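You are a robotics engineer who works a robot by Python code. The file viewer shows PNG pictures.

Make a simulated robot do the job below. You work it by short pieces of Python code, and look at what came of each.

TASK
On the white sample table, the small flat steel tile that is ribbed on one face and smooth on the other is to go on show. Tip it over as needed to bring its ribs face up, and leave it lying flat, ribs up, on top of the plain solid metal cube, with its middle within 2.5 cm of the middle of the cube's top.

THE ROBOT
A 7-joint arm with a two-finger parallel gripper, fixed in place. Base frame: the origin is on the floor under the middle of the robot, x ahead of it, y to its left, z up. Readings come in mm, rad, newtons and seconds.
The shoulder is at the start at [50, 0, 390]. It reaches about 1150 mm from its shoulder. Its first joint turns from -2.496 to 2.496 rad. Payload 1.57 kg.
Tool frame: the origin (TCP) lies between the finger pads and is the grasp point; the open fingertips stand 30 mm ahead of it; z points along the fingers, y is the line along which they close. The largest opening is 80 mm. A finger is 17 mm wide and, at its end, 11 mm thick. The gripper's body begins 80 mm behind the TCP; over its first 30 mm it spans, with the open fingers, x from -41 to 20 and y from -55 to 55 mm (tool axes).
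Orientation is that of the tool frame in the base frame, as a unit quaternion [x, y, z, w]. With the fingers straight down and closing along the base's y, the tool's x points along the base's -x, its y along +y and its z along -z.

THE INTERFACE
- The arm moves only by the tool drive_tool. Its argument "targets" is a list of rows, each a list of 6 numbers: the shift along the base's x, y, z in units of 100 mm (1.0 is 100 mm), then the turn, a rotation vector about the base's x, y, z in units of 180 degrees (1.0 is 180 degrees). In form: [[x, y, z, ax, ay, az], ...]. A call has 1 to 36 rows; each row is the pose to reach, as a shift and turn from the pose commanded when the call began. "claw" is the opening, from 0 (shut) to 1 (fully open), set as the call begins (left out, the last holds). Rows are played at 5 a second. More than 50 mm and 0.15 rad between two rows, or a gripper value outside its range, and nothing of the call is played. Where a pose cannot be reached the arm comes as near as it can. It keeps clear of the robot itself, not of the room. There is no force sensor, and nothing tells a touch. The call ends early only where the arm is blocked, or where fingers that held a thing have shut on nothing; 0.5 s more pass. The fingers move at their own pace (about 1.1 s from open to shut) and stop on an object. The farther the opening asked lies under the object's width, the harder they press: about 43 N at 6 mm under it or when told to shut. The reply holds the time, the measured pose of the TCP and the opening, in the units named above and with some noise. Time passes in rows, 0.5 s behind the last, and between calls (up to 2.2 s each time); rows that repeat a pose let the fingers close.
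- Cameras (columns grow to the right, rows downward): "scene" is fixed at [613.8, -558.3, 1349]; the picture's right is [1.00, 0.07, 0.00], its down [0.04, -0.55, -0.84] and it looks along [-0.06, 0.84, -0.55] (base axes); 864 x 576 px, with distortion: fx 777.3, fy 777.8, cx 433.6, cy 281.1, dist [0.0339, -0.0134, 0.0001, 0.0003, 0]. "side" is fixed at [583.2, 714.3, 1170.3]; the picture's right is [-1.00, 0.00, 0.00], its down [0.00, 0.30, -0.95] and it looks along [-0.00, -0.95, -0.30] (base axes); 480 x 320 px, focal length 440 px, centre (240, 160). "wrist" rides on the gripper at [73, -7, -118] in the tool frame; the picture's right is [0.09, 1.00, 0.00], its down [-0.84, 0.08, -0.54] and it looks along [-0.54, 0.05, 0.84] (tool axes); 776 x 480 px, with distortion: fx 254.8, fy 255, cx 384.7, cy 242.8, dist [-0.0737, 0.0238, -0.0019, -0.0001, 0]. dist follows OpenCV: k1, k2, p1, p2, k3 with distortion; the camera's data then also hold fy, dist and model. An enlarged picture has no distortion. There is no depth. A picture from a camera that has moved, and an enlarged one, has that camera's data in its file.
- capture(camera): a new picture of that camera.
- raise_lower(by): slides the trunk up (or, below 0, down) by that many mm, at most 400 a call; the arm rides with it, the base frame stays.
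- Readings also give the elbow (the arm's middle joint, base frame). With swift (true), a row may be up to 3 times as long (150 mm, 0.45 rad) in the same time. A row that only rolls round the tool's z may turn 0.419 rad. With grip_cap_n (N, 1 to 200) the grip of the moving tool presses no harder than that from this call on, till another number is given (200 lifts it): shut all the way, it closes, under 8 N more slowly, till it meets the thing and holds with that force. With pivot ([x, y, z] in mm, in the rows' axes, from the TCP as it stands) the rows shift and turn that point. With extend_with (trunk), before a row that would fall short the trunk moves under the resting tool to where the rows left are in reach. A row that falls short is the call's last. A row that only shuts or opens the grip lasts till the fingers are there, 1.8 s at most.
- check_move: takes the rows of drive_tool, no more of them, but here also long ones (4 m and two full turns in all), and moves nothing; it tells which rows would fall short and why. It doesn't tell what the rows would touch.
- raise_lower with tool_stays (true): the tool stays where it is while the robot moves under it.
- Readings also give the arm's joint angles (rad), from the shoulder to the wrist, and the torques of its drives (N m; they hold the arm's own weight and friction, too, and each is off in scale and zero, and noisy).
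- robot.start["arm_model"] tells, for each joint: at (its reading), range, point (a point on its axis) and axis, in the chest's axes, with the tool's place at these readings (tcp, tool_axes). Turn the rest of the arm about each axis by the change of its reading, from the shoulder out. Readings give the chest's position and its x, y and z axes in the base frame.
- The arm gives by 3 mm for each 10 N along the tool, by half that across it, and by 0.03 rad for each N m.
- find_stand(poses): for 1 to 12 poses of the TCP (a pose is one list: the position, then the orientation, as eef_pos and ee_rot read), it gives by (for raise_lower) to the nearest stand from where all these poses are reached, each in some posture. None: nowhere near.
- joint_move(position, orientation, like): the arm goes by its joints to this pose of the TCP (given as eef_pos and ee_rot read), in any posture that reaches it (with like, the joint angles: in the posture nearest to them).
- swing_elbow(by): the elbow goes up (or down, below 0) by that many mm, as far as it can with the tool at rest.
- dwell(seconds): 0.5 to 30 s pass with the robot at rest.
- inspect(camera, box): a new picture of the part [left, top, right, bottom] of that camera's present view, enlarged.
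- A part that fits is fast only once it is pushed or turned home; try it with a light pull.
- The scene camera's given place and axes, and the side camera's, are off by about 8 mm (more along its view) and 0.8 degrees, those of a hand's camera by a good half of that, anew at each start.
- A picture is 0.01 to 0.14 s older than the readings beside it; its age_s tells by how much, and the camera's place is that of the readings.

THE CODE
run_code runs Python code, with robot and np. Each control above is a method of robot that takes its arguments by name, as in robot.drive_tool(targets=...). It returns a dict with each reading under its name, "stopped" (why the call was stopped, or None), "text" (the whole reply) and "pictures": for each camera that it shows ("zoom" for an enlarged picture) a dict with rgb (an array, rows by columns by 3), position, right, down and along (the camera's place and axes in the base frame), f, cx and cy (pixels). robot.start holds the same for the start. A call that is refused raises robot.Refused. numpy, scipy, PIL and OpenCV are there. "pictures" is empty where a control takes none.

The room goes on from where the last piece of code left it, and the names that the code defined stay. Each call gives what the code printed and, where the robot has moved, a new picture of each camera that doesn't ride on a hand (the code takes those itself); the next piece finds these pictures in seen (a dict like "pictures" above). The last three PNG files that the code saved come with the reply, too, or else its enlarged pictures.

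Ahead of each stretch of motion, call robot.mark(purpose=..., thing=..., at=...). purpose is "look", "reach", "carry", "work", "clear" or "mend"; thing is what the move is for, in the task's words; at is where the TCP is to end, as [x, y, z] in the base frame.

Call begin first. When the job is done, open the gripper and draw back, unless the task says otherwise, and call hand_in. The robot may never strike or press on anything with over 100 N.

Request:
begin()

```text
The code runs in /workdir/runs/start0.
clock: 0.0
eef_pos: [396.6, 16.2, 737.4]
ee_rot: [0.0, 1.0, 0.0, 0.0]
gripper_width: 80.1
joint angles: [-0.295, -0.024, 0.134, 0.339, -0.281, 0.62, 0.234]
joint torques: [0.74, -9.55, -3.15, -6.67, 0.07, -0.02, -0.06]
elbow: [163.7, -41.3, 995.3]
trunk travel left (down, up): [-110.0, 100.0]
chest position: [0.3, -0.0, 474.8]
chest axes: [[1.0, 0.0, -0.0005], [0.0, 1.0, -0.0008], [0.0005, 0.0008, 1.0]]
at 0 s; pictures: scene, side
```

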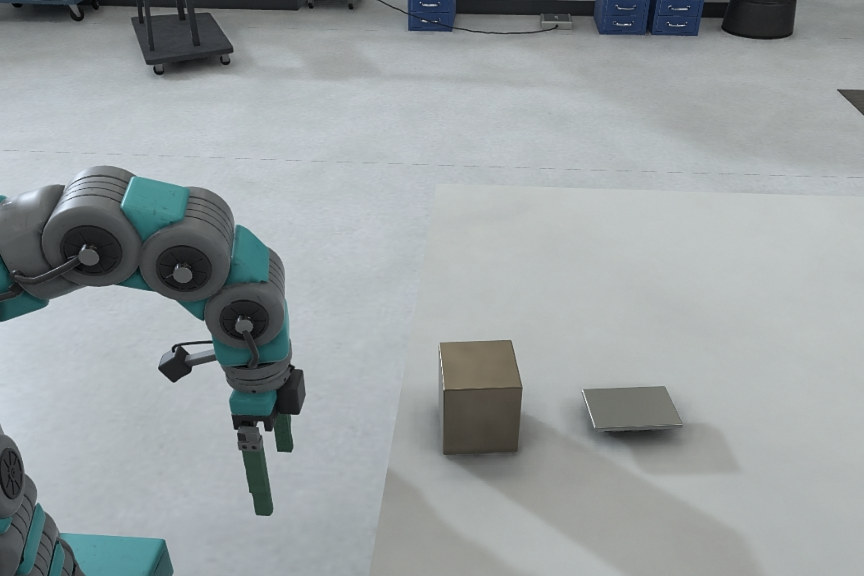

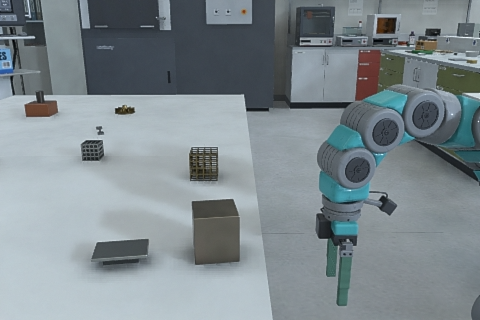

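```python
print(robot.start.keys())
print(robot.start['arm_model'])
from PIL import Image
def save(p,name):
    Image.fromarray(p['rgb']).save(name)
r=robot.inspect(camera='scene',box=[560,360,710,460]); z1=r['pictures']['zoom']; save(z1,'a.png')
print({k:v for k,v in z1.items() if k!='rgb'}, z1['rgb'].shape)
r=robot.inspect(camera='side',box=[75,220,165,280]); z2=r['pictures']['zoom']; save(z2,'b.png')
print({k:v for k,v in z2.items() if k!='rgb'}, z2['rgb'].shape)
r=robot.capture(camera='wrist'); w=r['pictures']['wrist']; save(w,'c.png')
print({k:v for k,v in w.items() if k!='rgb'})
```

```text
dict_keys(['stopped', 'text', 'clock', 'eef_pos', 'ee_rot', 'gripper_width', 'joint angles', 'joint torques', 'elbow', 'trunk travel left (down, up)', 'chest position', 'chest axes', 'pictures', 'arm_model'])
{'at': [-0.29444, -0.02513, 0.13526, 0.3379, -0.28152, 0.61907, 0.23318], 'range': [[-2.46091, 2.46091], [-0.41888, 0.64577], [-0.62832, 0.62832], [-0.29671, 0.64577], [-2.86234, 2.86234], [-0.68068, 0.68068], [-3.00197, 3.00197]], 'point': [[49.8, -0.3, -84.7], [44.5, -2.1, 144.1], [36.9, -14.6, 287.0], [162.7, -42.0, 521.7], [229.9, -26.1, 542.1], [395.7, 13.5, 478.0], [395.7, 13.5, 418.0]], 'axis': [[0.0005, 0.0008, -1.0], [-0.8705, 2.8709, 0.002], [1.9084, 0.5786, 0.1521], [-1.1961, 3.6644, 1.0684], [0.933, 0.2219, 0.2833], [-0.6948, 2.9184, 0.002], [0.0007, 0.0009, -1.0]], 'slides': [False, False, False, False, False, False, False], 'tcp': [395.8, 13.7, 263.0], 'tool_axes': [[-1.0, -0.0005, -0.0007], [-0.0005, 1.0, 0.0009], [0.0007, 0.0009, -1.0]]}
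{'position': array([ 613.8, -558.3, 1349. ]), 'right': array([0.9975, 0.0702, 0.    ]), 'down': array([ 0.0384, -0.5452, -0.8374]), 'along': array([-0.0588,  0.8354, -0.5466]), 'f': 4486.6, 'cx': -725.8, 'cy': -453.0, 'age_s': 0.089} (576, 864, 3)
{'position': array([ 583.2,  714.3, 1170.3]), 'right': array([-1.    ,  0.0036,  0.    ]), 'down': array([ 0.0011,  0.2969, -0.9549]), 'along': array([-0.0034, -0.9549, -0.2969]), 'f': 2344.5, 'cx': 880.0, 'cy': -320.0, 'age_s': 0.101} (320, 480, 3)
{'position': array([323.2,   8. , 856.5]), 'right': array([-0.0917,  0.9958, -0.0028]), 'down': array([0.8365, 0.0786, 0.5423]), 'along': array([ 0.5402,  0.0474, -0.8401]), 'f': 254.8, 'cx': 384.7, 'cy': 242.8, 'fy': 255.0, 'dist': array([-0.0737,  0.0238, -0.0019, -0.0001,  0.    ]), 'model': 'radial', 'age_s': 0.083}
at 0 s; pictures: a.png, b.png, c.png
```

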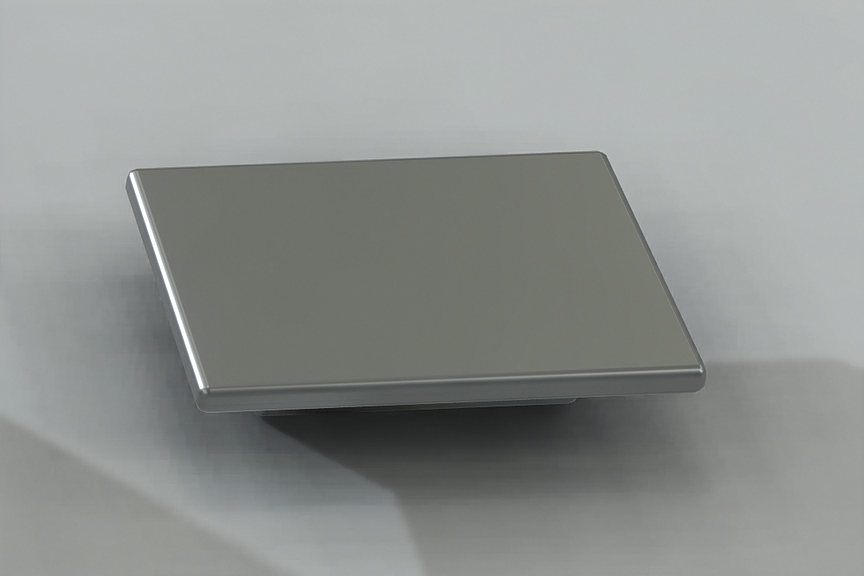

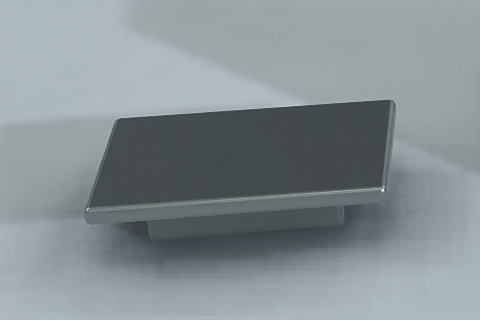

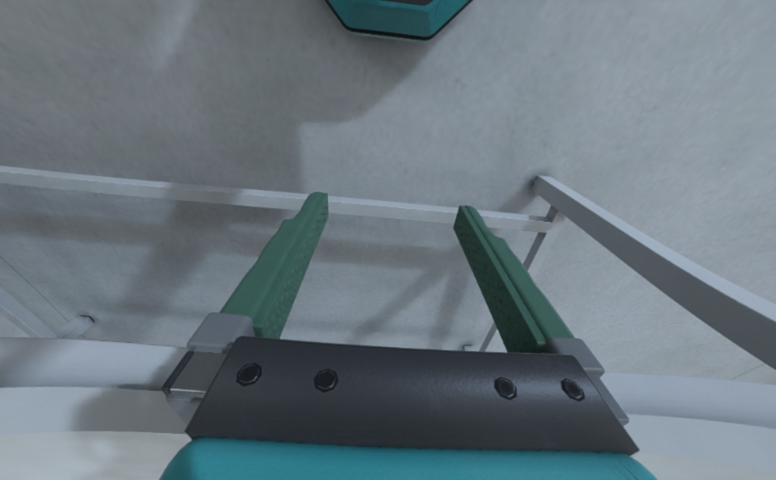

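```python
r=robot.inspect(camera='scene',box=[400,330,595,460]); z3=r['pictures']['zoom']; save(z3,'a.png')
r=robot.inspect(camera='side',box=[160,192,280,272]); z4=r['pictures']['zoom']; 
Image.fromarray(z4['rgb']).resize((960,640),Image.LANCZOS).save('b.png')
r=robot.inspect(camera='side',box=[0,70,240,230]); z5=r['pictures']['zoom']; Image.fromarray(z5['rgb']).resize((960,640),Image.LANCZOS).save('c.png')
import cv2
def ray(p,u,v):
    if 'dist' in p:
        K=np.array([[p['f'],0,p['cx']],[0,p.get('fy',p['f']),p['cy']],[0,0,1.]])
        x,y=cv2.undistortPoints(np.array([[[u,v]]],float),K,np.array(p['dist']))[0,0]
    else:
        x=(u-p['cx'])/p['f']; y=(v-p['cy'])/p['f']
    d=np.array(p['right'])*x+np.array(p['down'])*y+np.array(p['along'])
    return np.array(p['position'],float),d/np.linalg.norm(d)
def tri(*rs):
    A=np.zeros((3,3));b=np.zeros(3)
    for o,d in rs:
        M=np.eye(3)-np.outer(d,d);A+=M;b+=M@o
    x=np.linalg.solve(A,b)
    return x,[np.linalg.norm(np.cross(x-o,d)) for o,d in rs]
def onz(p,u,v,z):
    o,d=ray(p,u,v); return o+d*(z-o[2])/d[2]
np.set_printoptions(precision=3,suppress=True)
for a,b in [((133,171),(385,189)),((603,153),(86,208)),((704,369),(118,119)),((204,391),(394,100))]:
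    print(tri(ray(z1,*a),ray(z2,*b)))
```

```text
(array([729.383,  74.319, 807.444]), [np.float64(3.2474351254630354), np.float64(3.247435125462958)])
(array([816.44 ,  86.514, 807.388]), [np.float64(3.8938899858075486), np.float64(3.8938899858076326)])
(array([823.941,  30.312, 807.405]), [np.float64(4.002419714634398), np.float64(4.0024197146345255)])
(array([736.996,  17.421, 807.968]), [np.float64(3.9128016628808515), np.float64(3.9128016628805122)])
at 0 s; pictures: a.png, b.png, c.png
```

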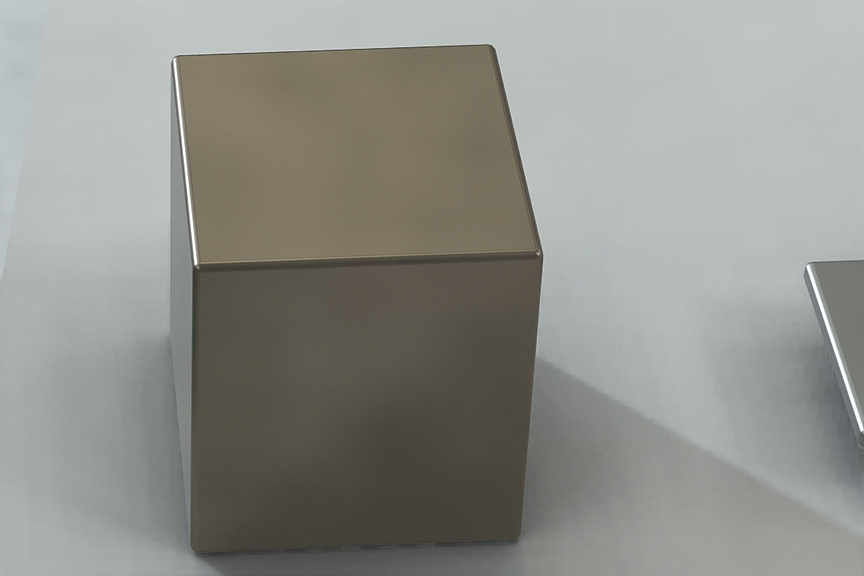

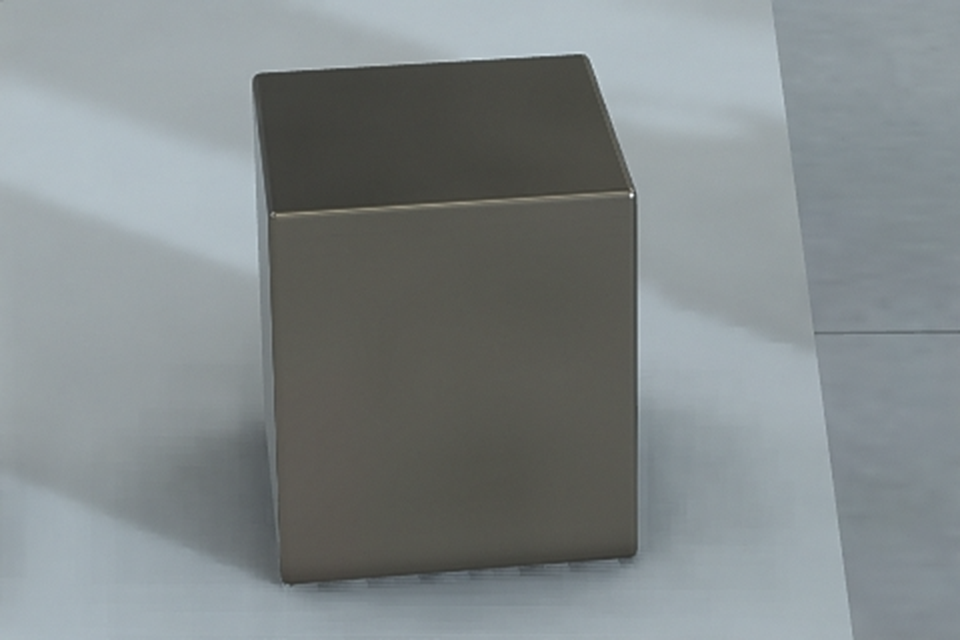

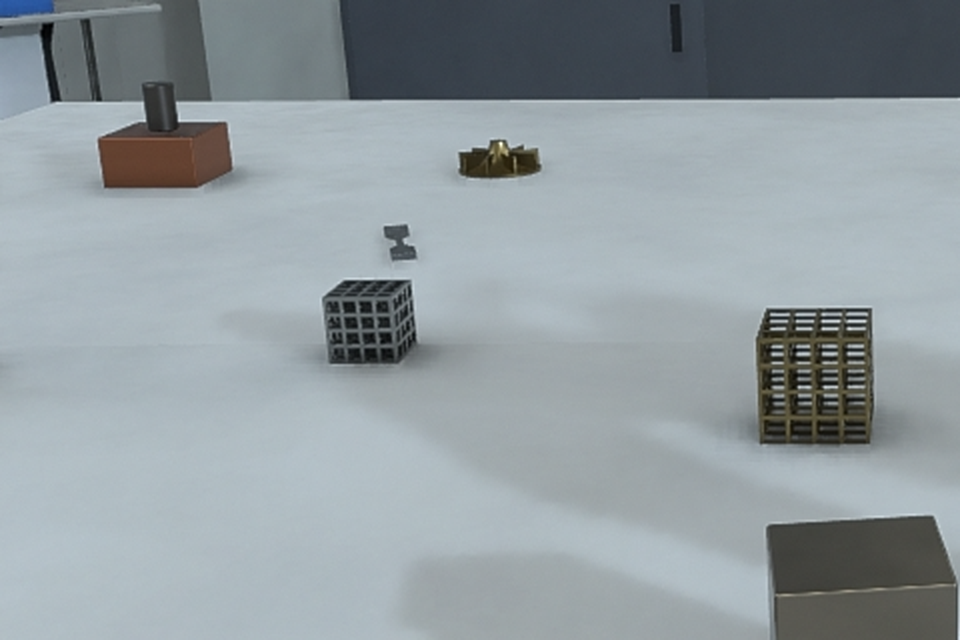

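```python
for a,b in [((175,57),(633,192)),((493,45),(271,214)),((541,253),(254,75)),((196,267),(586,55))]:
    print(tri(ray(z3,*a),ray(z4,b[0]/2-.25,b[1]/2-.25)))
r=robot.inspect(camera='scene',box=[160,385,370,525]); z6=r['pictures']['zoom']; save(z6,'a.png')
r=robot.inspect(camera='side',box=[262,210,412,310]); z7=r['pictures']['zoom']; 
Image.fromarray(z7['rgb']).resize((960,640),Image.LANCZOS).save('b.png')
print(r['text'])
r=robot.inspect(camera='side',box=[90,238,153,280]); z8=r['pictures']['zoom']; 
im=z8['rgb'].astype(float); im=np.clip((im/255)**0.7*1.4,0,1)*255
Image.fromarray(im.astype(np.uint8)).resize((1200,800),Image.LANCZOS).save('c.png')
```

```text
(array([579.327,  59.061, 871.555]), [np.float64(3.0724846939505217), np.float64(3.0724846939505475)])
(array([651.411,  69.882, 871.239]), [np.float64(3.461109873752805), np.float64(3.461109873752701)])
(array([661.259,  -1.223, 871.453]), [np.float64(4.218801823158229), np.float64(4.2188018231578495)])
(array([588.981, -12.483, 872.141]), [np.float64(3.763645103746111), np.float64(3.763645103746109)])
3.20 times; it has an f, cx and cy of its own
at 0 s; pictures: a.png, b.png, c.png
```

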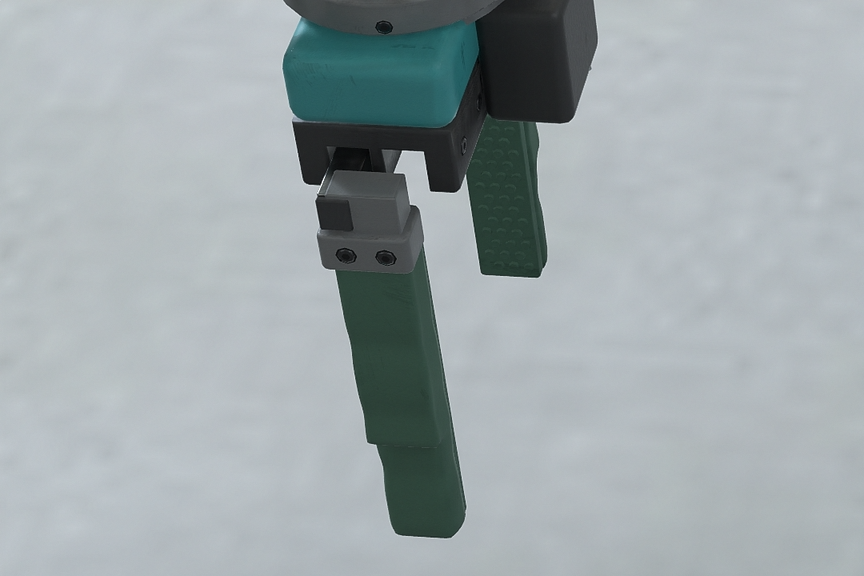

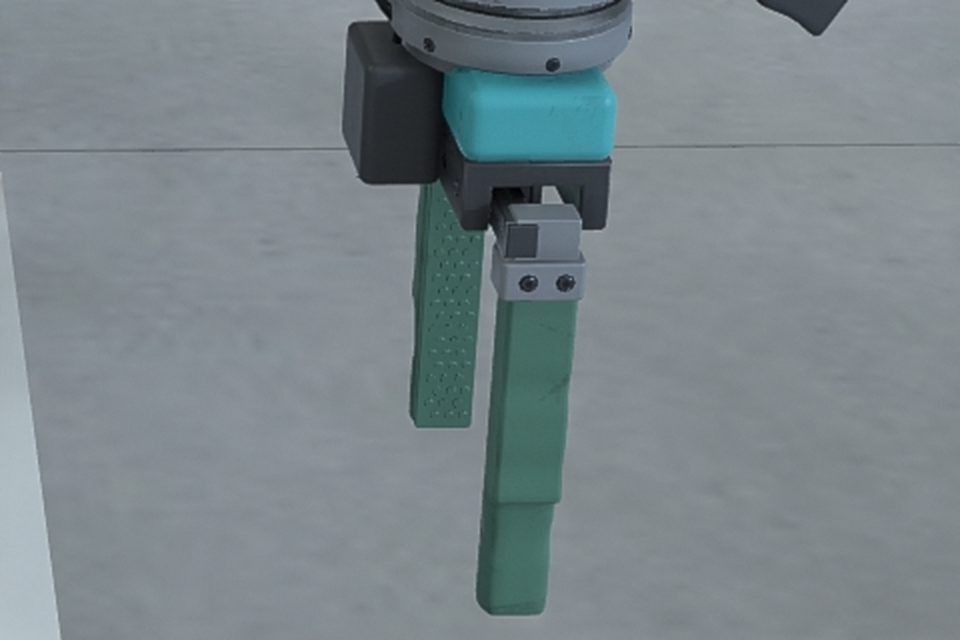

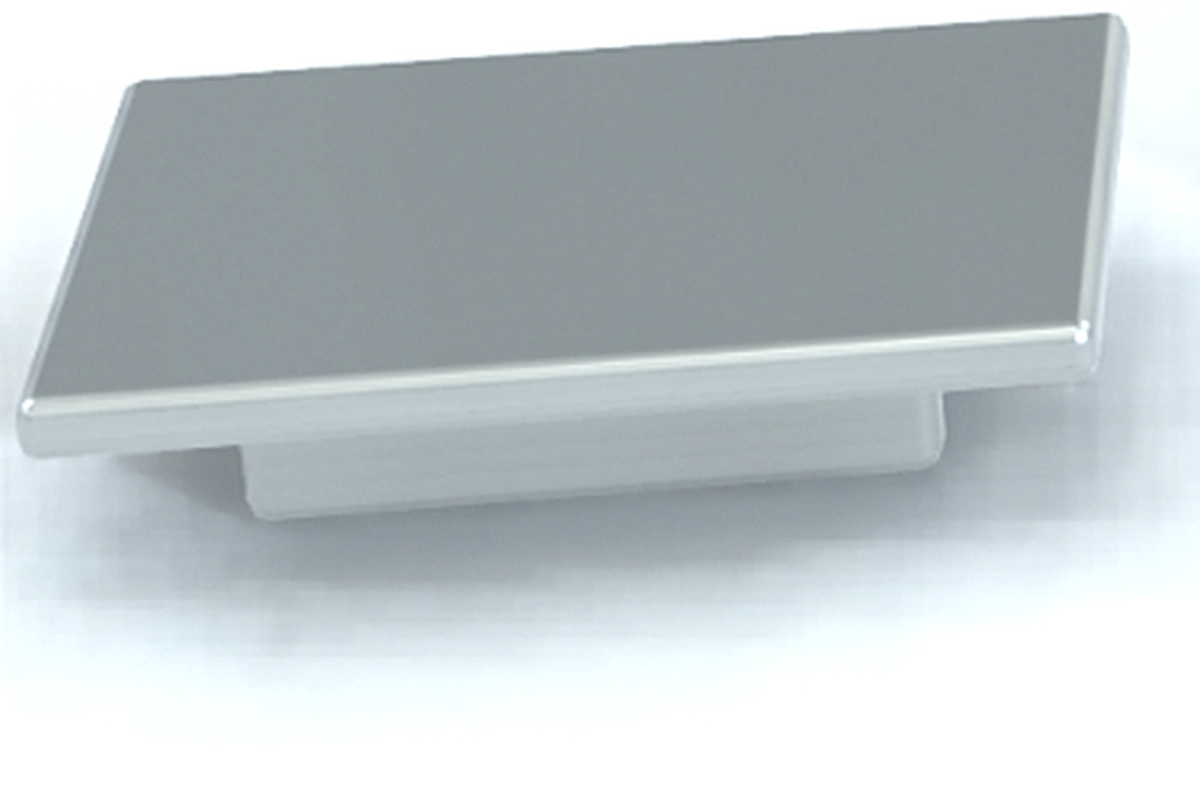

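```python
r=robot.inspect(camera='scene',box=[135,315,330,445]); z9=r['pictures']['zoom']; save(z9,'a.png')
r=robot.inspect(camera='side',box=[295,175,415,255]); z10=r['pictures']['zoom']; 
Image.fromarray(z10['rgb']).resize((960,640),Image.LANCZOS).save('b.png')
S0=robot.start['pictures']['scene']; D0=robot.start['pictures']['side']
print({k:v for k,v in S0.items() if k!='rgb'})
def vert(p,u,v,xy):
    o,d=ray(p,u,v); t=np.dot(np.array(xy)-o[:2],d[:2])/np.dot(d[:2],d[:2]); return o+t*d
print(vert(z3,193,552,(588.9,-13.5)),vert(z3,520,540,(661.3,-2.2)))
print(vert(z4,283/2,584/2,(651.4,70.9)),vert(z4,636/2,556/2,(579.3,60)))
for z in (785,790,795):
    print(z,onz(S0,437,184,z),onz(S0,370,575,z),onz(D0,244,95,z),onz(D0,272,319,z))
    print('  rib',onz(z1,260,416,z),onz(z1,575,403,z),onz(z2,150,240,z),onz(z2,343,225,z))
```

```text
{'position': array([ 613.8, -558.3, 1349. ]), 'right': array([0.998, 0.07 , 0.   ]), 'down': array([ 0.038, -0.545, -0.837]), 'along': array([-0.059,  0.835, -0.547]), 'f': 777.3, 'cx': 433.6, 'cy': 281.1, 'fy': 777.8, 'dist': array([ 0.034, -0.013,  0.   ,  0.   ,  0.   ]), 'model': 'radial', 'age_s': 0.089}
[585.235 -13.692 790.505] [657.581  -1.907 787.405]
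[654.731  71.271 788.575] [581.717  59.995 788.371]
785 [538.234 594.594 785.   ] [ 531.552 -149.363  785.   ] [  551.868 -1757.171   785.   ] [537.731 206.039 785.   ]
  rib [747.329  34.689 785.   ] [803.617  41.923 785.   ] [809.418  64.698 785.   ] [750.948  55.859 785.   ]
790 [538.904 584.373 790.   ] [ 532.281 -152.988  790.   ] [  552.275 -1725.099   790.   ] [538.321 212.635 790.   ]
  rib [746.145  29.432 790.   ] [801.934  36.602 790.   ] [806.482  73.128 790.   ] [748.771  64.404 790.   ]
795 [539.574 574.153 795.   ] [ 533.01  -156.613  795.   ] [  552.681 -1693.027   795.   ] [538.911 219.23  795.   ]
  rib [744.961  24.175 795.   ] [800.251  31.281 795.   ] [803.547  81.558 795.   ] [746.594  72.948 795.   ]
at 0 s; pictures: a.png, b.png
```

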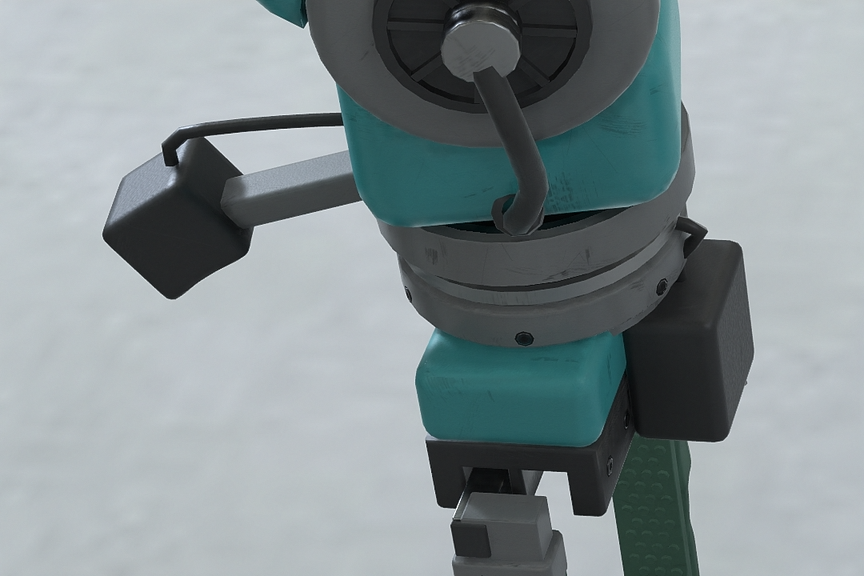

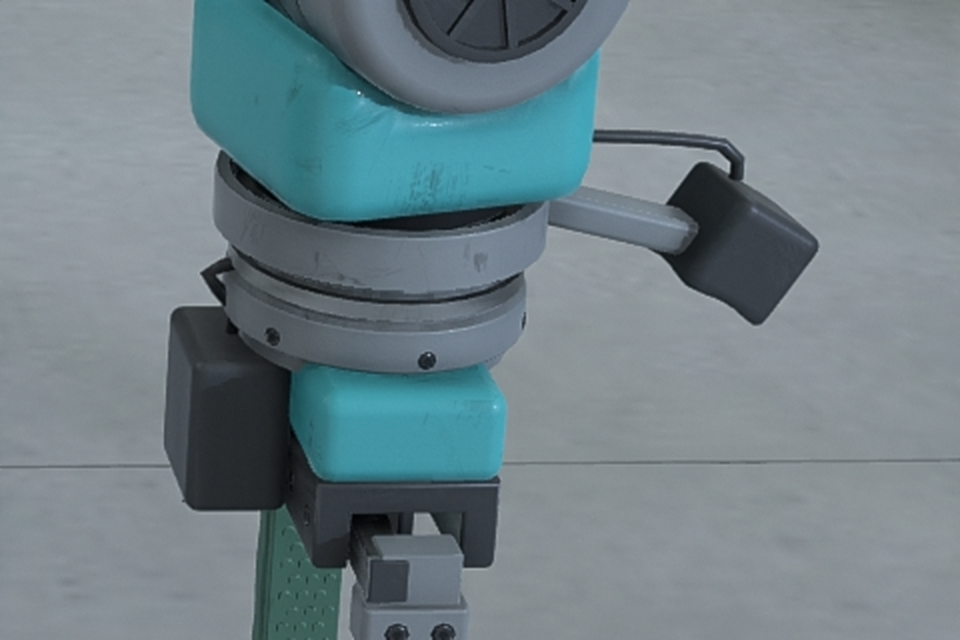

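```python
from scipy.spatial.transform import Rotation as Rot
from scipy.optimize import least_squares
def h2(b): return (b[0]/2-.25,b[1]/2-.25)
def adj(p,c):
    q=dict(p); R=Rot.from_rotvec(c[3:6]).as_matrix()
    q['position']=np.array(p['position'])+c[:3]
    for k in('right','down','along'): q[k]=R@np.array(p[k])
    return q
def proj(p,X):
    d=np.atleast_2d(X)-p['position']; z=d@p['along']; x=d@p['right']/z; y=d@p['down']/z
    if 'dist' in p:
        k1,k2,p1,p2,k3=p['dist']; r2=x*x+y*y; g=1+k1*r2+k2*r2*r2+k3*r2**3
        x,y=x*g+2*p1*x*y+p2*(r2+2*x*x), y*g+p1*(r2+2*y*y)+2*p2*x*y
    o=np.c_[p['f']*x+p['cx'],p.get('fy',p['f'])*y+p['cy']]
    return o[0] if np.ndim(X)==1 else o
def rect(cx,cy,z,yaw,a,b):
    c,s=np.cos(yaw),np.sin(yaw)
    return [np.array([cx+c*i*a-s*j*b,cy+s*i*a+c*j*b,z]) for i,j in((-1,1),(1,1),(1,-1),(-1,-1))]
P0=np.array(robot.start['eef_pos'])
def res(v,pr=False):
    cs,cd=v[:6],v[6:12]; T=rect(*v[12:18]); C=rect(*v[18:22],v[22],v[22]); zt=v[23]
    B=rect(v[18],v[19],zt+0.5,v[21],v[22]+.3,v[22]+.3)
    out=[]
    def add(p,c,X,uv,sig):
        q=adj(p,c); e=(proj(q,X)-uv)*np.linalg.norm(X-q['position'])/p['f']; out.extend(e/sig)
        if pr: print(uv,e)
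    for X,(a,b) in zip(T,[((133,171),(385,189)),((603,153),(86,208)),((704,369),(118,119)),((204,391),(394,100))]):
        add(z1,cs,X,a,.4); add(z2,cd,X,b,.4)
    for X,(a,b) in zip(C,[((175,57),(633,192)),((493,45),(271,214)),((541,253),(254,75)),((196,267),(586,55))]):
        add(z3,cs,X,a,.4); add(z4,cd,X,h2(b),.4)
    add(z3,cs,B[3],(193,552),.6); add(z3,cs,B[2],(520,540),.6); add(z4,cd,B[1],h2((283,584)),.6); add(z4,cd,B[0],h2((636,556)),.6)
    add(z6,cs,P0+[0,40,-30],(510,275.5),1.); add(z7,cd,P0+[0,-40,-30],h2((443.5,427.5)),1.)
    add(z6,cs,P0+[0,-50,-30],(423,537),1.5); add(z7,cd,P0+[0,50,-30],h2((514,615)),1.5)
    for c in(cs,cd): out.extend(c[:3]/6); out.extend(c[3:]/np.radians(.5))
    return np.array(out)
v0=np.r_[np.zeros(12),777,52,807,.14,44,29,620,29,871,.14,36.5,788]
s=least_squares(res,v0,x_scale='jac'); v=s.x; res(v,True)
sd=np.sqrt(np.diag(np.linalg.inv(s.jac.T@s.jac)))
print(v[:12]);print(v[12:]);print(sd[12:])
cs,cd=v[:6],v[6:12]
A=lambda p:adj(p,cs); Bq=lambda p:adj(p,cd)
zt=v[23]
print('edge',onz(A(S0),437,184,zt),onz(A(S0),370,575,zt),onz(Bq(D0),244,95,zt),onz(Bq(D0),272,319,zt))
print('  rib',onz(A(z1),260,416,zt),onz(A(z1),575,403,zt),onz(Bq(z2),150,240,zt),onz(Bq(z2),343,225,zt))
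def ony(p,u,v,y):
    o,d=ray(p,u,v); return o+d*(y-o[1])/d[1]
for nm,uv,y in [('cam low',(757,324),5),('cam out',(818,245),5),('box low',(190,510),20),('box top',(195,365),20),('body lo',(315,568),40),('body lo2',(495,566),40),('ring',(215,190),0),('ring2',(548,230),0),('teal',(192,110),-10)]:
    print(nm,ony(Bq(z10),*h2(uv),P0[1]+y)-P0)
for nm,uv,y in [('cam low',(172,299),-19),('cam out',(103,235),-19),('box low',(725,441),-20),('box top',(715,325),-20),('body lo',(606,516),-40),('body lo2',(436,506),-40)]:
    print(nm,ony(A(z9),*uv,P0[1]+y)-P0)
```

```text
(133, 171) [-0.287 -0.039]
(385, 189) [-0.33  -0.457]
(603, 153) [ 0.127 -0.082]
(86, 208) [0.228 0.287]
(704, 369) [0.059 0.203]
(118, 119) [-0.041 -0.024]
(204, 391) [-0.132 -0.077]
(394, 100) [-0.089  0.174]
(175, 57) [-0.077 -0.208]
(316.25, 95.75) [ 0.008 -0.048]
(493, 45) [-0.032 -0.13 ]
(135.25, 106.75) [0.035 0.054]
(541, 253) [0.099 0.207]
(126.75, 37.25) [ 0.376 -0.144]
(196, 267) [0.139 0.125]
(292.75, 27.25) [-0.039  0.144]
(193, 552) [0.094 0.213]
(520, 540) [ 0.193 -0.292]
(141.25, 291.75) [-0.087 -0.059]
(317.75, 277.75) [-0.182  0.141]
(510, 275.5) [-0.27   0.343]
(221.5, 213.5) [-0.068  0.05 ]
(423, 537) [ 0.308 -0.206]
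(256.75, 307.25) [ 0.016 -0.531]
[ 2.126 -6.141  0.881  0.003  0.002  0.007 -4.201 -6.487 -1.27   0.
 -0.001 -0.009]
[769.673  47.55  809.178   0.132  43.7    28.599 613.669  26.344 872.051
   0.134  36.346 788.654]
[1.85  1.88  1.139 0.006 0.259 0.274 1.193 1.312 1.107 0.005 0.212 0.974]
edge [531.172 591.255 788.654] [ 529.791 -155.403  788.654] [  527.642 -1724.838   788.654] [530.088 206.921 788.654]
  rib [743.819  29.664 788.654] [799.887  37.134 788.654] [796.992  65.035 788.654] [739.203  56.867 788.654]
cam low [-81.567   5.    117.381]
cam out [-92.731   5.    135.598]
box low [40.806 20.    81.898]
box top [ 41.533  20.    115.597]
body lo [18.348 40.    78.797]
body lo2 [-19.059  40.     78.993]
ring [ 35.242   0.    146.83 ]
ring2 [-36.486   0.    137.242]
teal [ 39.055 -10.    161.164]
cam low [-78.421 -19.    117.672]
cam out [-90.542 -19.    135.012]
box low [ 41.97  -20.     85.007]
box top [ 43.067 -20.    118.845]
body lo [ 19.534 -40.     79.844]
body lo2 [-18.387 -40.     80.115]
at 0 s; pictures: none, as the robot has not moved
```

```python
tileC=np.array([769.7,47.6,806.5]); tyaw=0.132
cubeC=np.array([613.7,26.3,872.4]); cyaw=0.134
def Rz(a): return Rot.from_rotvec([0,0,a])
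def Ry(a): return Rot.from_rotvec([0,a,0])
def ori(yaw,elev,roll):
    # elev: tool z elevation in deg (-90 down); roll about the tool z in deg
    return Rz(yaw)*Ry(np.radians(90-elev))*Rz(np.radians(roll))
print(ori(0,-90,0).as_quat())
GO=20.
def tcp(G,R): return np.array(G)-R.apply([0,0,GO])
ex=lambda yaw:np.array([np.cos(yaw),np.sin(yaw),0])
Gp=tileC-35*ex(tyaw); Rp=ori(tyaw,-62,0)
Gl=cubeC-50*ex(cyaw)+[0,0,3]
pose=lambda G,R:list(map(float,np.r_[tcp(G,R),R.as_quat()]))
print(robot.find_stand(poses=[pose(Gp,Rp)])['text'])
print(robot.find_stand(poses=[pose(Gp,Rp),pose(Gp+[-20,0,60],Rp)])['text'])
for b in (0,10,20,30,35,40):
    print(b,robot.find_stand(poses=[pose(Gl,ori(cyaw,b,180))])['text'],'|',robot.find_stand(poses=[pose(Gp,Rp),pose(Gl,ori(cyaw,b,180))])['text'])
```

```text
[0. 1. 0. 0.]
by: None
by: None
0 by: 0.0 | by: None
10 by: -100.0 | by: None
20 by: -100.0 | by: None
30 by: -100.0 | by: None
35 by: -100.0 | by: None
40 by: -100.0 | by: None
at 0 s; pictures: scene, side
```

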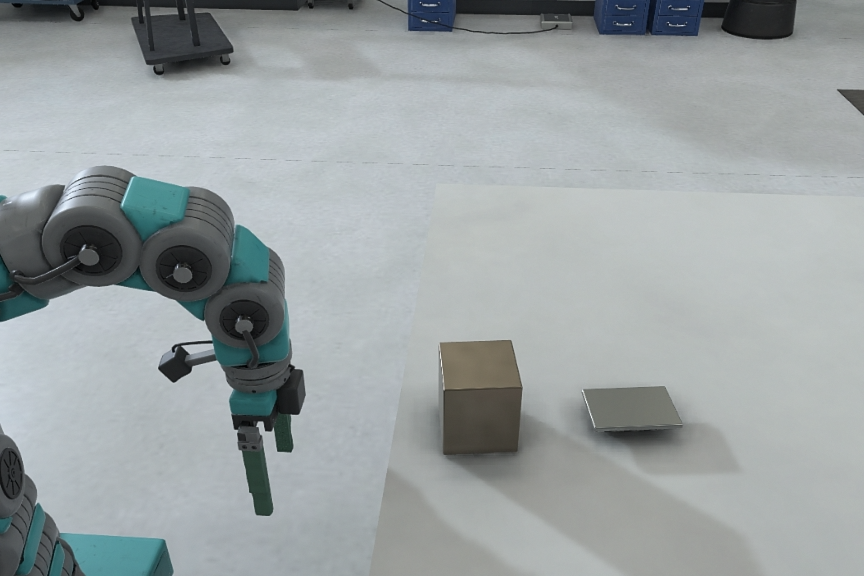

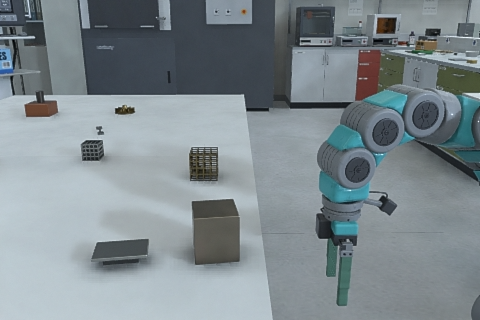

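```python
import time
t=time.time()
for s_ in (-35,0,35):
    for a in (20,30,40,45,50,55,60):
        G=tileC+s_*ex(tyaw)
        print(s_,a,[robot.find_stand(poses=[pose(G+[0,0,h],ori(tyaw,-a,0))])['text'] for h in (0,40,90)])
print(time.time()-t)
R0=Rot.from_quat(robot.start['ee_rot'])
def row(P,R,Pc,Rc): return list(map(float,np.r_[(np.array(P)-Pc)/100,(R*Rc.inv()).as_rotvec()/np.pi]))
print(robot.check_move(targets=[row(tcp(Gp,Rp),Rp,P0,R0)]))
```

```text
-35 20 ['by: 0.0', 'by: 0.0', 'by: 0.0']
-35 30 ['by: 0.0', 'by: 0.0', 'by: 0.0']
-35 40 ['by: 0.0', 'by: 0.0', 'by: 0.0']
-35 45 ['by: 0.0', 'by: 0.0', 'by: 0.0']
-35 50 ['by: 0.0', 'by: 0.0', 'by: None']
-35 55 ['by: 0.0', 'by: 0.0', 'by: None']
-35 60 ['by: 0.0', 'by: None', 'by: None']
0 20 ['by: 0.0', 'by: 0.0', 'by: 0.0']
0 30 ['by: 0.0', 'by: 0.0', 'by: 0.0']
0 40 ['by: 0.0', 'by: 0.0', 'by: 0.0']
0 45 ['by: 0.0', 'by: 0.0', 'by: None']
0 50 ['by: 0.0', 'by: 0.0', 'by: None']
0 55 ['by: 0.0', 'by: None', 'by: None']
0 60 ['by: None', 'by: None', 'by: None']
35 20 ['by: 0.0', 'by: 0.0', 'by: 0.0']
35 30 ['by: 0.0', 'by: 0.0', 'by: 0.0']
35 40 ['by: 0.0', 'by: 0.0', 'by: None']
35 45 ['by: 0.0', 'by: 0.0', 'by: None']
35 50 ['by: 0.0', 'by: None', 'by: None']
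35 55 ['by: None', 'by: None', 'by: None']
35 60 ['by: None', 'by: None', 'by: None']
7.4421422481536865
{'stopped': None, 'text': 'every row is in reach', 'every row is in reach': '', 'pictures': {}}
at 0 s; pictures: scene, side
```

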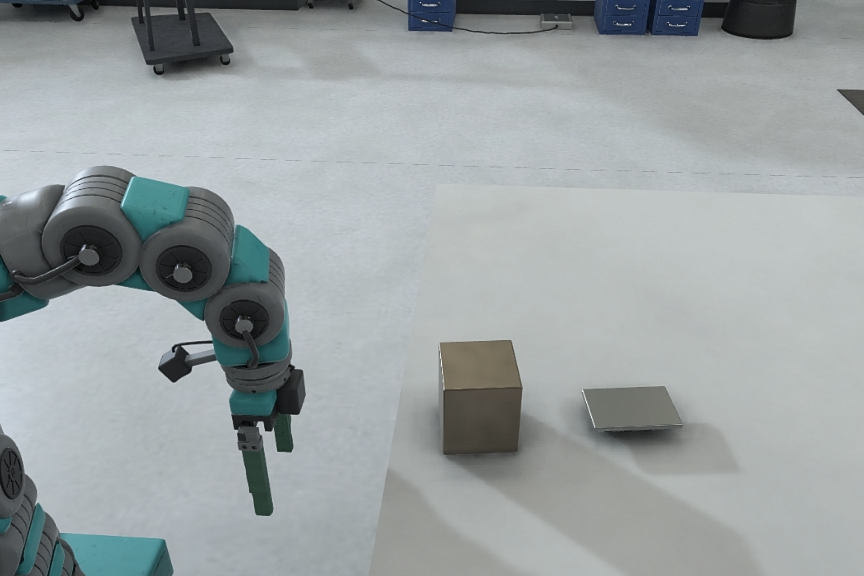

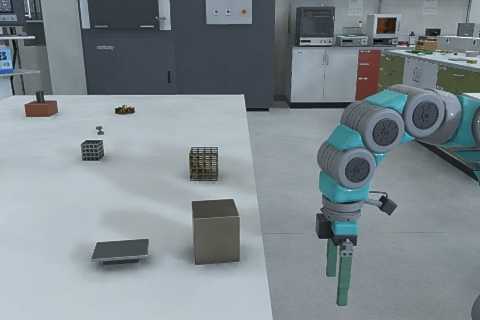

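```python
rng=np.array(robot.start['arm_model']['range'])
def rx(a): c,s=np.cos(a),np.sin(a); return np.array([[1,0,0],[0,c,-s],[0,s,c]])
def ry(a): c,s=np.cos(a),np.sin(a); return np.array([[c,0,s],[0,1,0],[-s,0,c]])
def rz(a): c,s=np.cos(a),np.sin(a); return np.array([[c,-s,0],[s,c,0],[0,0,1]])
def fk(q,tr=0):
    p=np.array([50.,0,390+tr]); R=rz(-q[0]); pts=[p.copy()]
    for L,M in [(85,ry(q[1])),(72,ry(q[1])),(72,ry(q[1])),(72,rx(q[2])),(72,rx(q[2]))]+[(72,ry(q[3]))]*4+[(72,rz(q[4])),(63,ry(q[5])),(72,ry(q[5])),(72,ry(q[5])),(60,rz(q[6])),(155,np.eye(3))]:
        p=p+R[:,2]*L; R=R@M; pts.append(p)
    return p,R,np.array(pts)
q0=np.array(robot.start['arm_model']['at'])
print(fk(q0)[:2])
def ik(P,R,qi,tr=0,w=3.):
    Rm=R.as_matrix()
    def f(q):
        p,M,_=fk(q,tr); return np.r_[p-P,200*Rot.from_matrix(M@Rm.T).as_rotvec(),w*(q-qi)*np.array([1,3,2,4,1,3,1])*.3]
    s=least_squares(f,np.clip(qi,rng[:,0]+1e-4,rng[:,1]-1e-4),bounds=(rng[:,0],rng[:,1])); return s.x,np.linalg.norm(s.fun[:6])
for tr in (0,40,80):
    for a,h in((60,0),(62,0),(62,20),(60,40),(55,40),(55,90),(50,90),(65,0),(70,0)):
        R=ori(tyaw,-a,0); print(tr,a,h,*ik(tcp(Gp+[0,0,h],R),R,np.array([0,.2,0,.1,0,.6,0]),tr))
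for tr in (40,0,-50,-100):
    for b in (-10,0,10,20,30,40):
        R=ori(cyaw,b,0); print(tr,b,*ik(tcp(Gl,R),R,np.array([0,0,0,.5,0,-.4,0]),tr))
```

```text
(array([396.067,  14.249, 737.604]), array([[-1.   , -0.001, -0.   ],
       [-0.001,  1.   , -0.   ],
       [ 0.   , -0.   , -1.   ]]))
0 60 0 [-0.037  0.24  -0.001  0.013  0.05   0.616 -0.067] 0.012986978615149311
0 62 0 [-0.044  0.281  0.002 -0.059  0.045  0.681 -0.061] 0.9356261050609949
0 62 20 [-0.045  0.277  0.003 -0.064  0.045  0.681 -0.06 ] 9.458621659000372
0 60 40 [-0.045  0.276  0.003 -0.075  0.048  0.681 -0.058] 12.167907338948105
0 55 40 [-0.036  0.241  0.001 -0.014  0.057  0.622 -0.064] 0.023061340242493282
0 55 90 [-0.044  0.265  0.005 -0.083  0.055  0.664 -0.055] 20.035299727491253
0 50 90 [-0.041  0.264  0.005 -0.082  0.062  0.654 -0.055] 5.124483154615116
0 65 0 [-0.046  0.278  0.002 -0.053  0.041  0.681 -0.061] 10.063444806305728
0 70 0 [-0.048  0.274  0.001 -0.044  0.033  0.681 -0.062] 25.318593392916505
40 60 0 [-0.041  0.195  0.     0.116  0.045  0.523 -0.079] 0.003924588651569102
40 62 0 [-0.038  0.213 -0.002  0.086  0.046  0.558 -0.075] 0.0006879609077775036
40 62 20 [-0.037  0.235 -0.002  0.034  0.048  0.605 -0.069] 0.007969978032031925
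40 60 40 [-0.037  0.24  -0.001  0.013  0.05   0.616 -0.067] 0.012986978575065606
40 55 40 [-0.042  0.184  0.003  0.109  0.05   0.515 -0.08 ] 0.004198120147774463
40 55 90 [-0.044  0.278  0.005 -0.084  0.055  0.676 -0.057] 1.7120126166791014
40 50 90 [-0.04   0.187  0.004  0.074  0.057  0.53  -0.077] 0.0015309448258243963
40 65 0 [-0.037  0.247 -0.003  0.028  0.044  0.618 -0.068] 0.009888326107267831
40 70 0 [-0.048  0.283  0.    -0.034  0.032  0.681 -0.064] 9.027955126551245
80 60 0 [-0.048  0.174  0.004  0.18   0.039  0.459 -0.087] 0.008558991589609743
80 62 0 [-0.044  0.188  0.001  0.157  0.04   0.487 -0.083] 0.006801463438579994
80 62 20 [-0.041  0.198 -0.001  0.125  0.043  0.52  -0.08 ] 0.004355375391803819
80 60 40 [-0.041  0.195  0.     0.116  0.045  0.523 -0.079] 0.003924588857888663
80 55 40 [-0.05   0.16   0.007  0.178  0.042  0.447 -0.089] 0.009191608259846211
80 55 90 [-0.04   0.193  0.002  0.087  0.051  0.535 -0.077] 0.002020923051807255
80 50 90 [-0.049  0.153  0.008  0.157  0.048  0.452 -0.089] 0.008711745386519148
80 65 0 [-0.04   0.21  -0.002  0.119  0.041  0.533 -0.078] 0.0033826936245833594
80 70 0 [-0.038  0.259 -0.005  0.036  0.038  0.625 -0.068] 0.009084635017317523
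40 -10 [ 0.036 -0.134  0.132  0.574 -0.163 -0.043 -0.088] 0.00941202573413967
40 0 [ 0.103 -0.134  0.107  0.624 -0.311 -0.169  0.074] 0.008844039096062678
40 10 [ 0.132 -0.122  0.073  0.646 -0.345 -0.257  0.139] 13.922758361549176
40 20 [ 0.185 -0.097  0.12   0.646 -0.427 -0.306  0.086] 39.3013541449677
40 30 [ 0.322 -0.026  0.31   0.646 -0.792 -0.373 -0.139] 59.23977398647224
40 40 [ 0.251  0.121  0.628  0.646 -1.387 -0.444 -0.613] 55.38693341170458
0 -10 [-0.001 -0.133  0.12   0.537 -0.11   0.003 -0.114] 0.010104575269885905
0 0 [ 0.061 -0.138  0.13   0.59  -0.251 -0.116 -0.002] 0.009187192206237815
0 10 [ 0.108 -0.131  0.065  0.635 -0.309 -0.249  0.143] 0.006863337219076637
0 20 [ 0.136 -0.11   0.099  0.646 -0.325 -0.319  0.067] 17.681479331413367
0 30 [ 0.205 -0.07   0.198  0.646 -0.488 -0.381 -0.063] 39.0826241623279
0 40 [ 0.231  0.059  0.628  0.646 -1.171 -0.398 -0.618] 45.27919389892787
-50 -10 [-0.037 -0.126  0.101  0.488 -0.064  0.06  -0.126] 0.0118879538359704
-50 0 [ 0.002 -0.138  0.13   0.543 -0.169 -0.057 -0.071] 0.009566821728899366
-50 10 [ 0.069 -0.136  0.103  0.591 -0.29  -0.183  0.083] 0.008100076274924515
-50 20 [ 0.093 -0.123  0.043  0.63  -0.263 -0.313  0.149] 0.005015502577578269
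-50 30 [ 0.118 -0.093  0.131  0.646 -0.306 -0.398 -0.028] 10.070847790700332
-50 40 [ 0.179 -0.028  0.38   0.646 -0.662 -0.447 -0.387] 23.402122741263796
-100 -10 [-0.062 -0.113  0.083  0.434 -0.032  0.118 -0.127] 0.014561949680773048
-100 0 [-0.045 -0.131  0.114  0.493 -0.105 -0.    -0.105] 0.010887899904646808
-100 10 [ 0.008 -0.135  0.121  0.545 -0.232 -0.121  0.005] 0.008937276909568314
-100 20 [ 0.066 -0.127  0.07   0.587 -0.271 -0.249  0.129] 0.006163186445906107
-100 30 [ 0.072 -0.107  0.032  0.619 -0.213 -0.372  0.136] 0.003658117030562582
-100 40 [ 0.057 -0.075  0.017  0.639 -0.163 -0.488  0.11 ] 0.0038581948834445043
at 0 s; pictures: none, as the robot has not moved
```

```python
ws=[robot.capture(camera='wrist') for i in range(6)]
print(ws[0].keys(), [w['pictures']['wrist']['position'] for w in ws])
from scipy.interpolate import CubicSpline, PchipInterpolator
def boxpts(x0,x1,y0,y1,z0,z1,st=5):
    g=np.meshgrid(*[np.linspace(a,b,max(2,int(abs(b-a)/st)+1)) for a,b in((x0,x1),(y0,y1),(z0,z1))]); return np.stack([a.ravel() for a in g],1)
def hand(op=80):
    return {'fing':np.r_[boxpts(-8.5,8.5,op/2,op/2+12,-80,30),boxpts(-8.5,8.5,-op/2-12,-op/2,-80,30)],
     'body':np.r_[boxpts(-20,20,-55,55,-120,-80,8),boxpts(-42,-20,-22,22,-120,-80),boxpts(-42,42,-45,45,-260,-120,10)],
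     'cam':np.r_[boxpts(60,82,-22,8,-150,-116),boxpts(30,93,-22,8,-152,-130)]}
def sdbox(X,c,yaw,h):
    d=np.abs((X-c)@rz(yaw))-h; return np.linalg.norm(np.maximum(d,0),axis=1)+np.minimum(d.max(1),0)
OBS={'cube':(np.array([613.7,26.3,830.5]),cyaw,np.array([37.4,37.4,41.9])),'table':(np.array([1030,-500,738.7]),0,np.array([500,1100,50.]))}
def clear(poses,parts,obs=OBS):
    out={}
    for i,(P,R) in enumerate(poses):
        for k,X in parts.items():
            W=R.apply(X)+P
            for o,b in obs.items():
                d=sdbox(W,*b).min()
                if d<out.get((k,o),(1e9,))[0]: out[(k,o)]=(round(float(d),1),i)
    return {k:v for k,v in out.items() if v[0]<40}
def path(wps,dp=40,dr=0.135,n=None,ease=0.25):
    # wps: [Gx,Gy,Gz,yaw,elev,roll]
    W=np.array(wps,float)
    def ps(w): R=ori(*w[3:]); return tcp(w[:3],R),R
    def dist(a,b): return max(np.linalg.norm(a[0]-b[0])/dp,(a[1]*b[1].inv()).magnitude()/dr)
    t=np.r_[0,np.cumsum([dist(ps(a),ps(b)) for a,b in zip(W[:-1],W[1:])])]
    f=PchipInterpolator(t,W); tt=np.linspace(0,t[-1],300); D=[ps(w) for w in f(tt)]
    s=np.r_[0,np.cumsum([dist(a,b) for a,b in zip(D[:-1],D[1:])])]
    if n is None: n=int(np.ceil(s[-1]+2.5))
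    e=min(0.5,2.5/n) 
    u=np.linspace(0,1,1001); vel=np.minimum(1,np.minimum(u,1-u)/e); c=np.cumsum(vel); c/=c[-1]
    ss=np.interp(np.arange(1,n+1)/n,u,c)*s[-1]
    return [ps(w) for w in f(np.interp(ss,s,tt))],D[::3]
Pc=np.array([396.2,14.8,737.7]); Rc=ori(0,-90,0)
G0=Pc+Rc.apply([0,0,GO])
Gp=tileC-32*ex(tyaw)+[0,0,1]; Rp=ori(tyaw,-62,0)
Gpre=Gp+[-6,-.8,28]
wA=[[*G0,0,-90,0],[455,16,830,.04,-76,0],[555,21,900,.09,-62,0],[660,33,900,.125,-56,0],[*Gpre,tyaw,-60,0]]
pA,dA=path(wA); print(len(pA),clear(dA,hand()))
pB,dB=path([wA[-1],[*Gp,tyaw,-62,0]]); print(len(pB),clear(dB,hand()))
for tr in (0,30,50):
    q=q0
    print(tr,end=': ')
    for P,R in pA+pB:
        q,e=ik(P,R,q,tr); print(round(e,1),end=' ')
    print(q)
print(robot.check_move(targets=[row(P,R,Pc,Rc) for P,R in pA+pB])['text'])
```

```text
dict_keys(['stopped', 'text', 'taken', 'pictures']) [array([323.2,   8. , 856.5]), array([323.2,   8. , 856.5]), array([323.2,   8. , 856.5]), array([323.2,   8. , 856.5]), array([323.2,   8. , 856.5]), array([323.2,   8. , 856.5])]
14 {('fing', 'cube'): (14.7, 60), ('fing', 'table'): (36.8, 99)}
4 {('fing', 'cube'): (38.8, 99), ('fing', 'table'): (6.2, 99), ('body', 'cube'): (27.3, 99), ('cam', 'cube'): (16.8, 99)}
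0: 0.0 0.0 0.0 0.0 0.0 0.0 0.0 0.0 0.0 0.0 4.0 5.0 5.7 6.1 5.7 4.3 3.0 2.5 [-0.045  0.284  0.002 -0.062  0.045  0.681 -0.06 ]
30: 0.0 0.0 0.0 0.0 0.0 0.0 0.0 0.0 0.0 0.0 0.0 0.0 0.0 0.0 0.0 0.0 0.0 0.0 [-0.285  0.234  0.113  0.035 -0.159  0.597 -0.112]
50: 0.0 0.0 0.0 0.0 0.0 0.0 0.0 0.0 0.0 0.0 0.0 0.0 0.0 0.0 0.0 0.0 0.0 0.0 [-0.326  0.212  0.138  0.081 -0.208  0.554 -0.1  ]
would fall short: row 11, 12, 13, 14, 15, 16, 17, 18 (row 11: joint 6 at its end (1 is at the shoulder); short by 16.0 mm and 0.0 rad; the last pose is in reach with the trunk moved by 50.0 mm; with extend_with the robot looks for a place from which the rows are in reach)
at 0 s; pictures: scene, side
```

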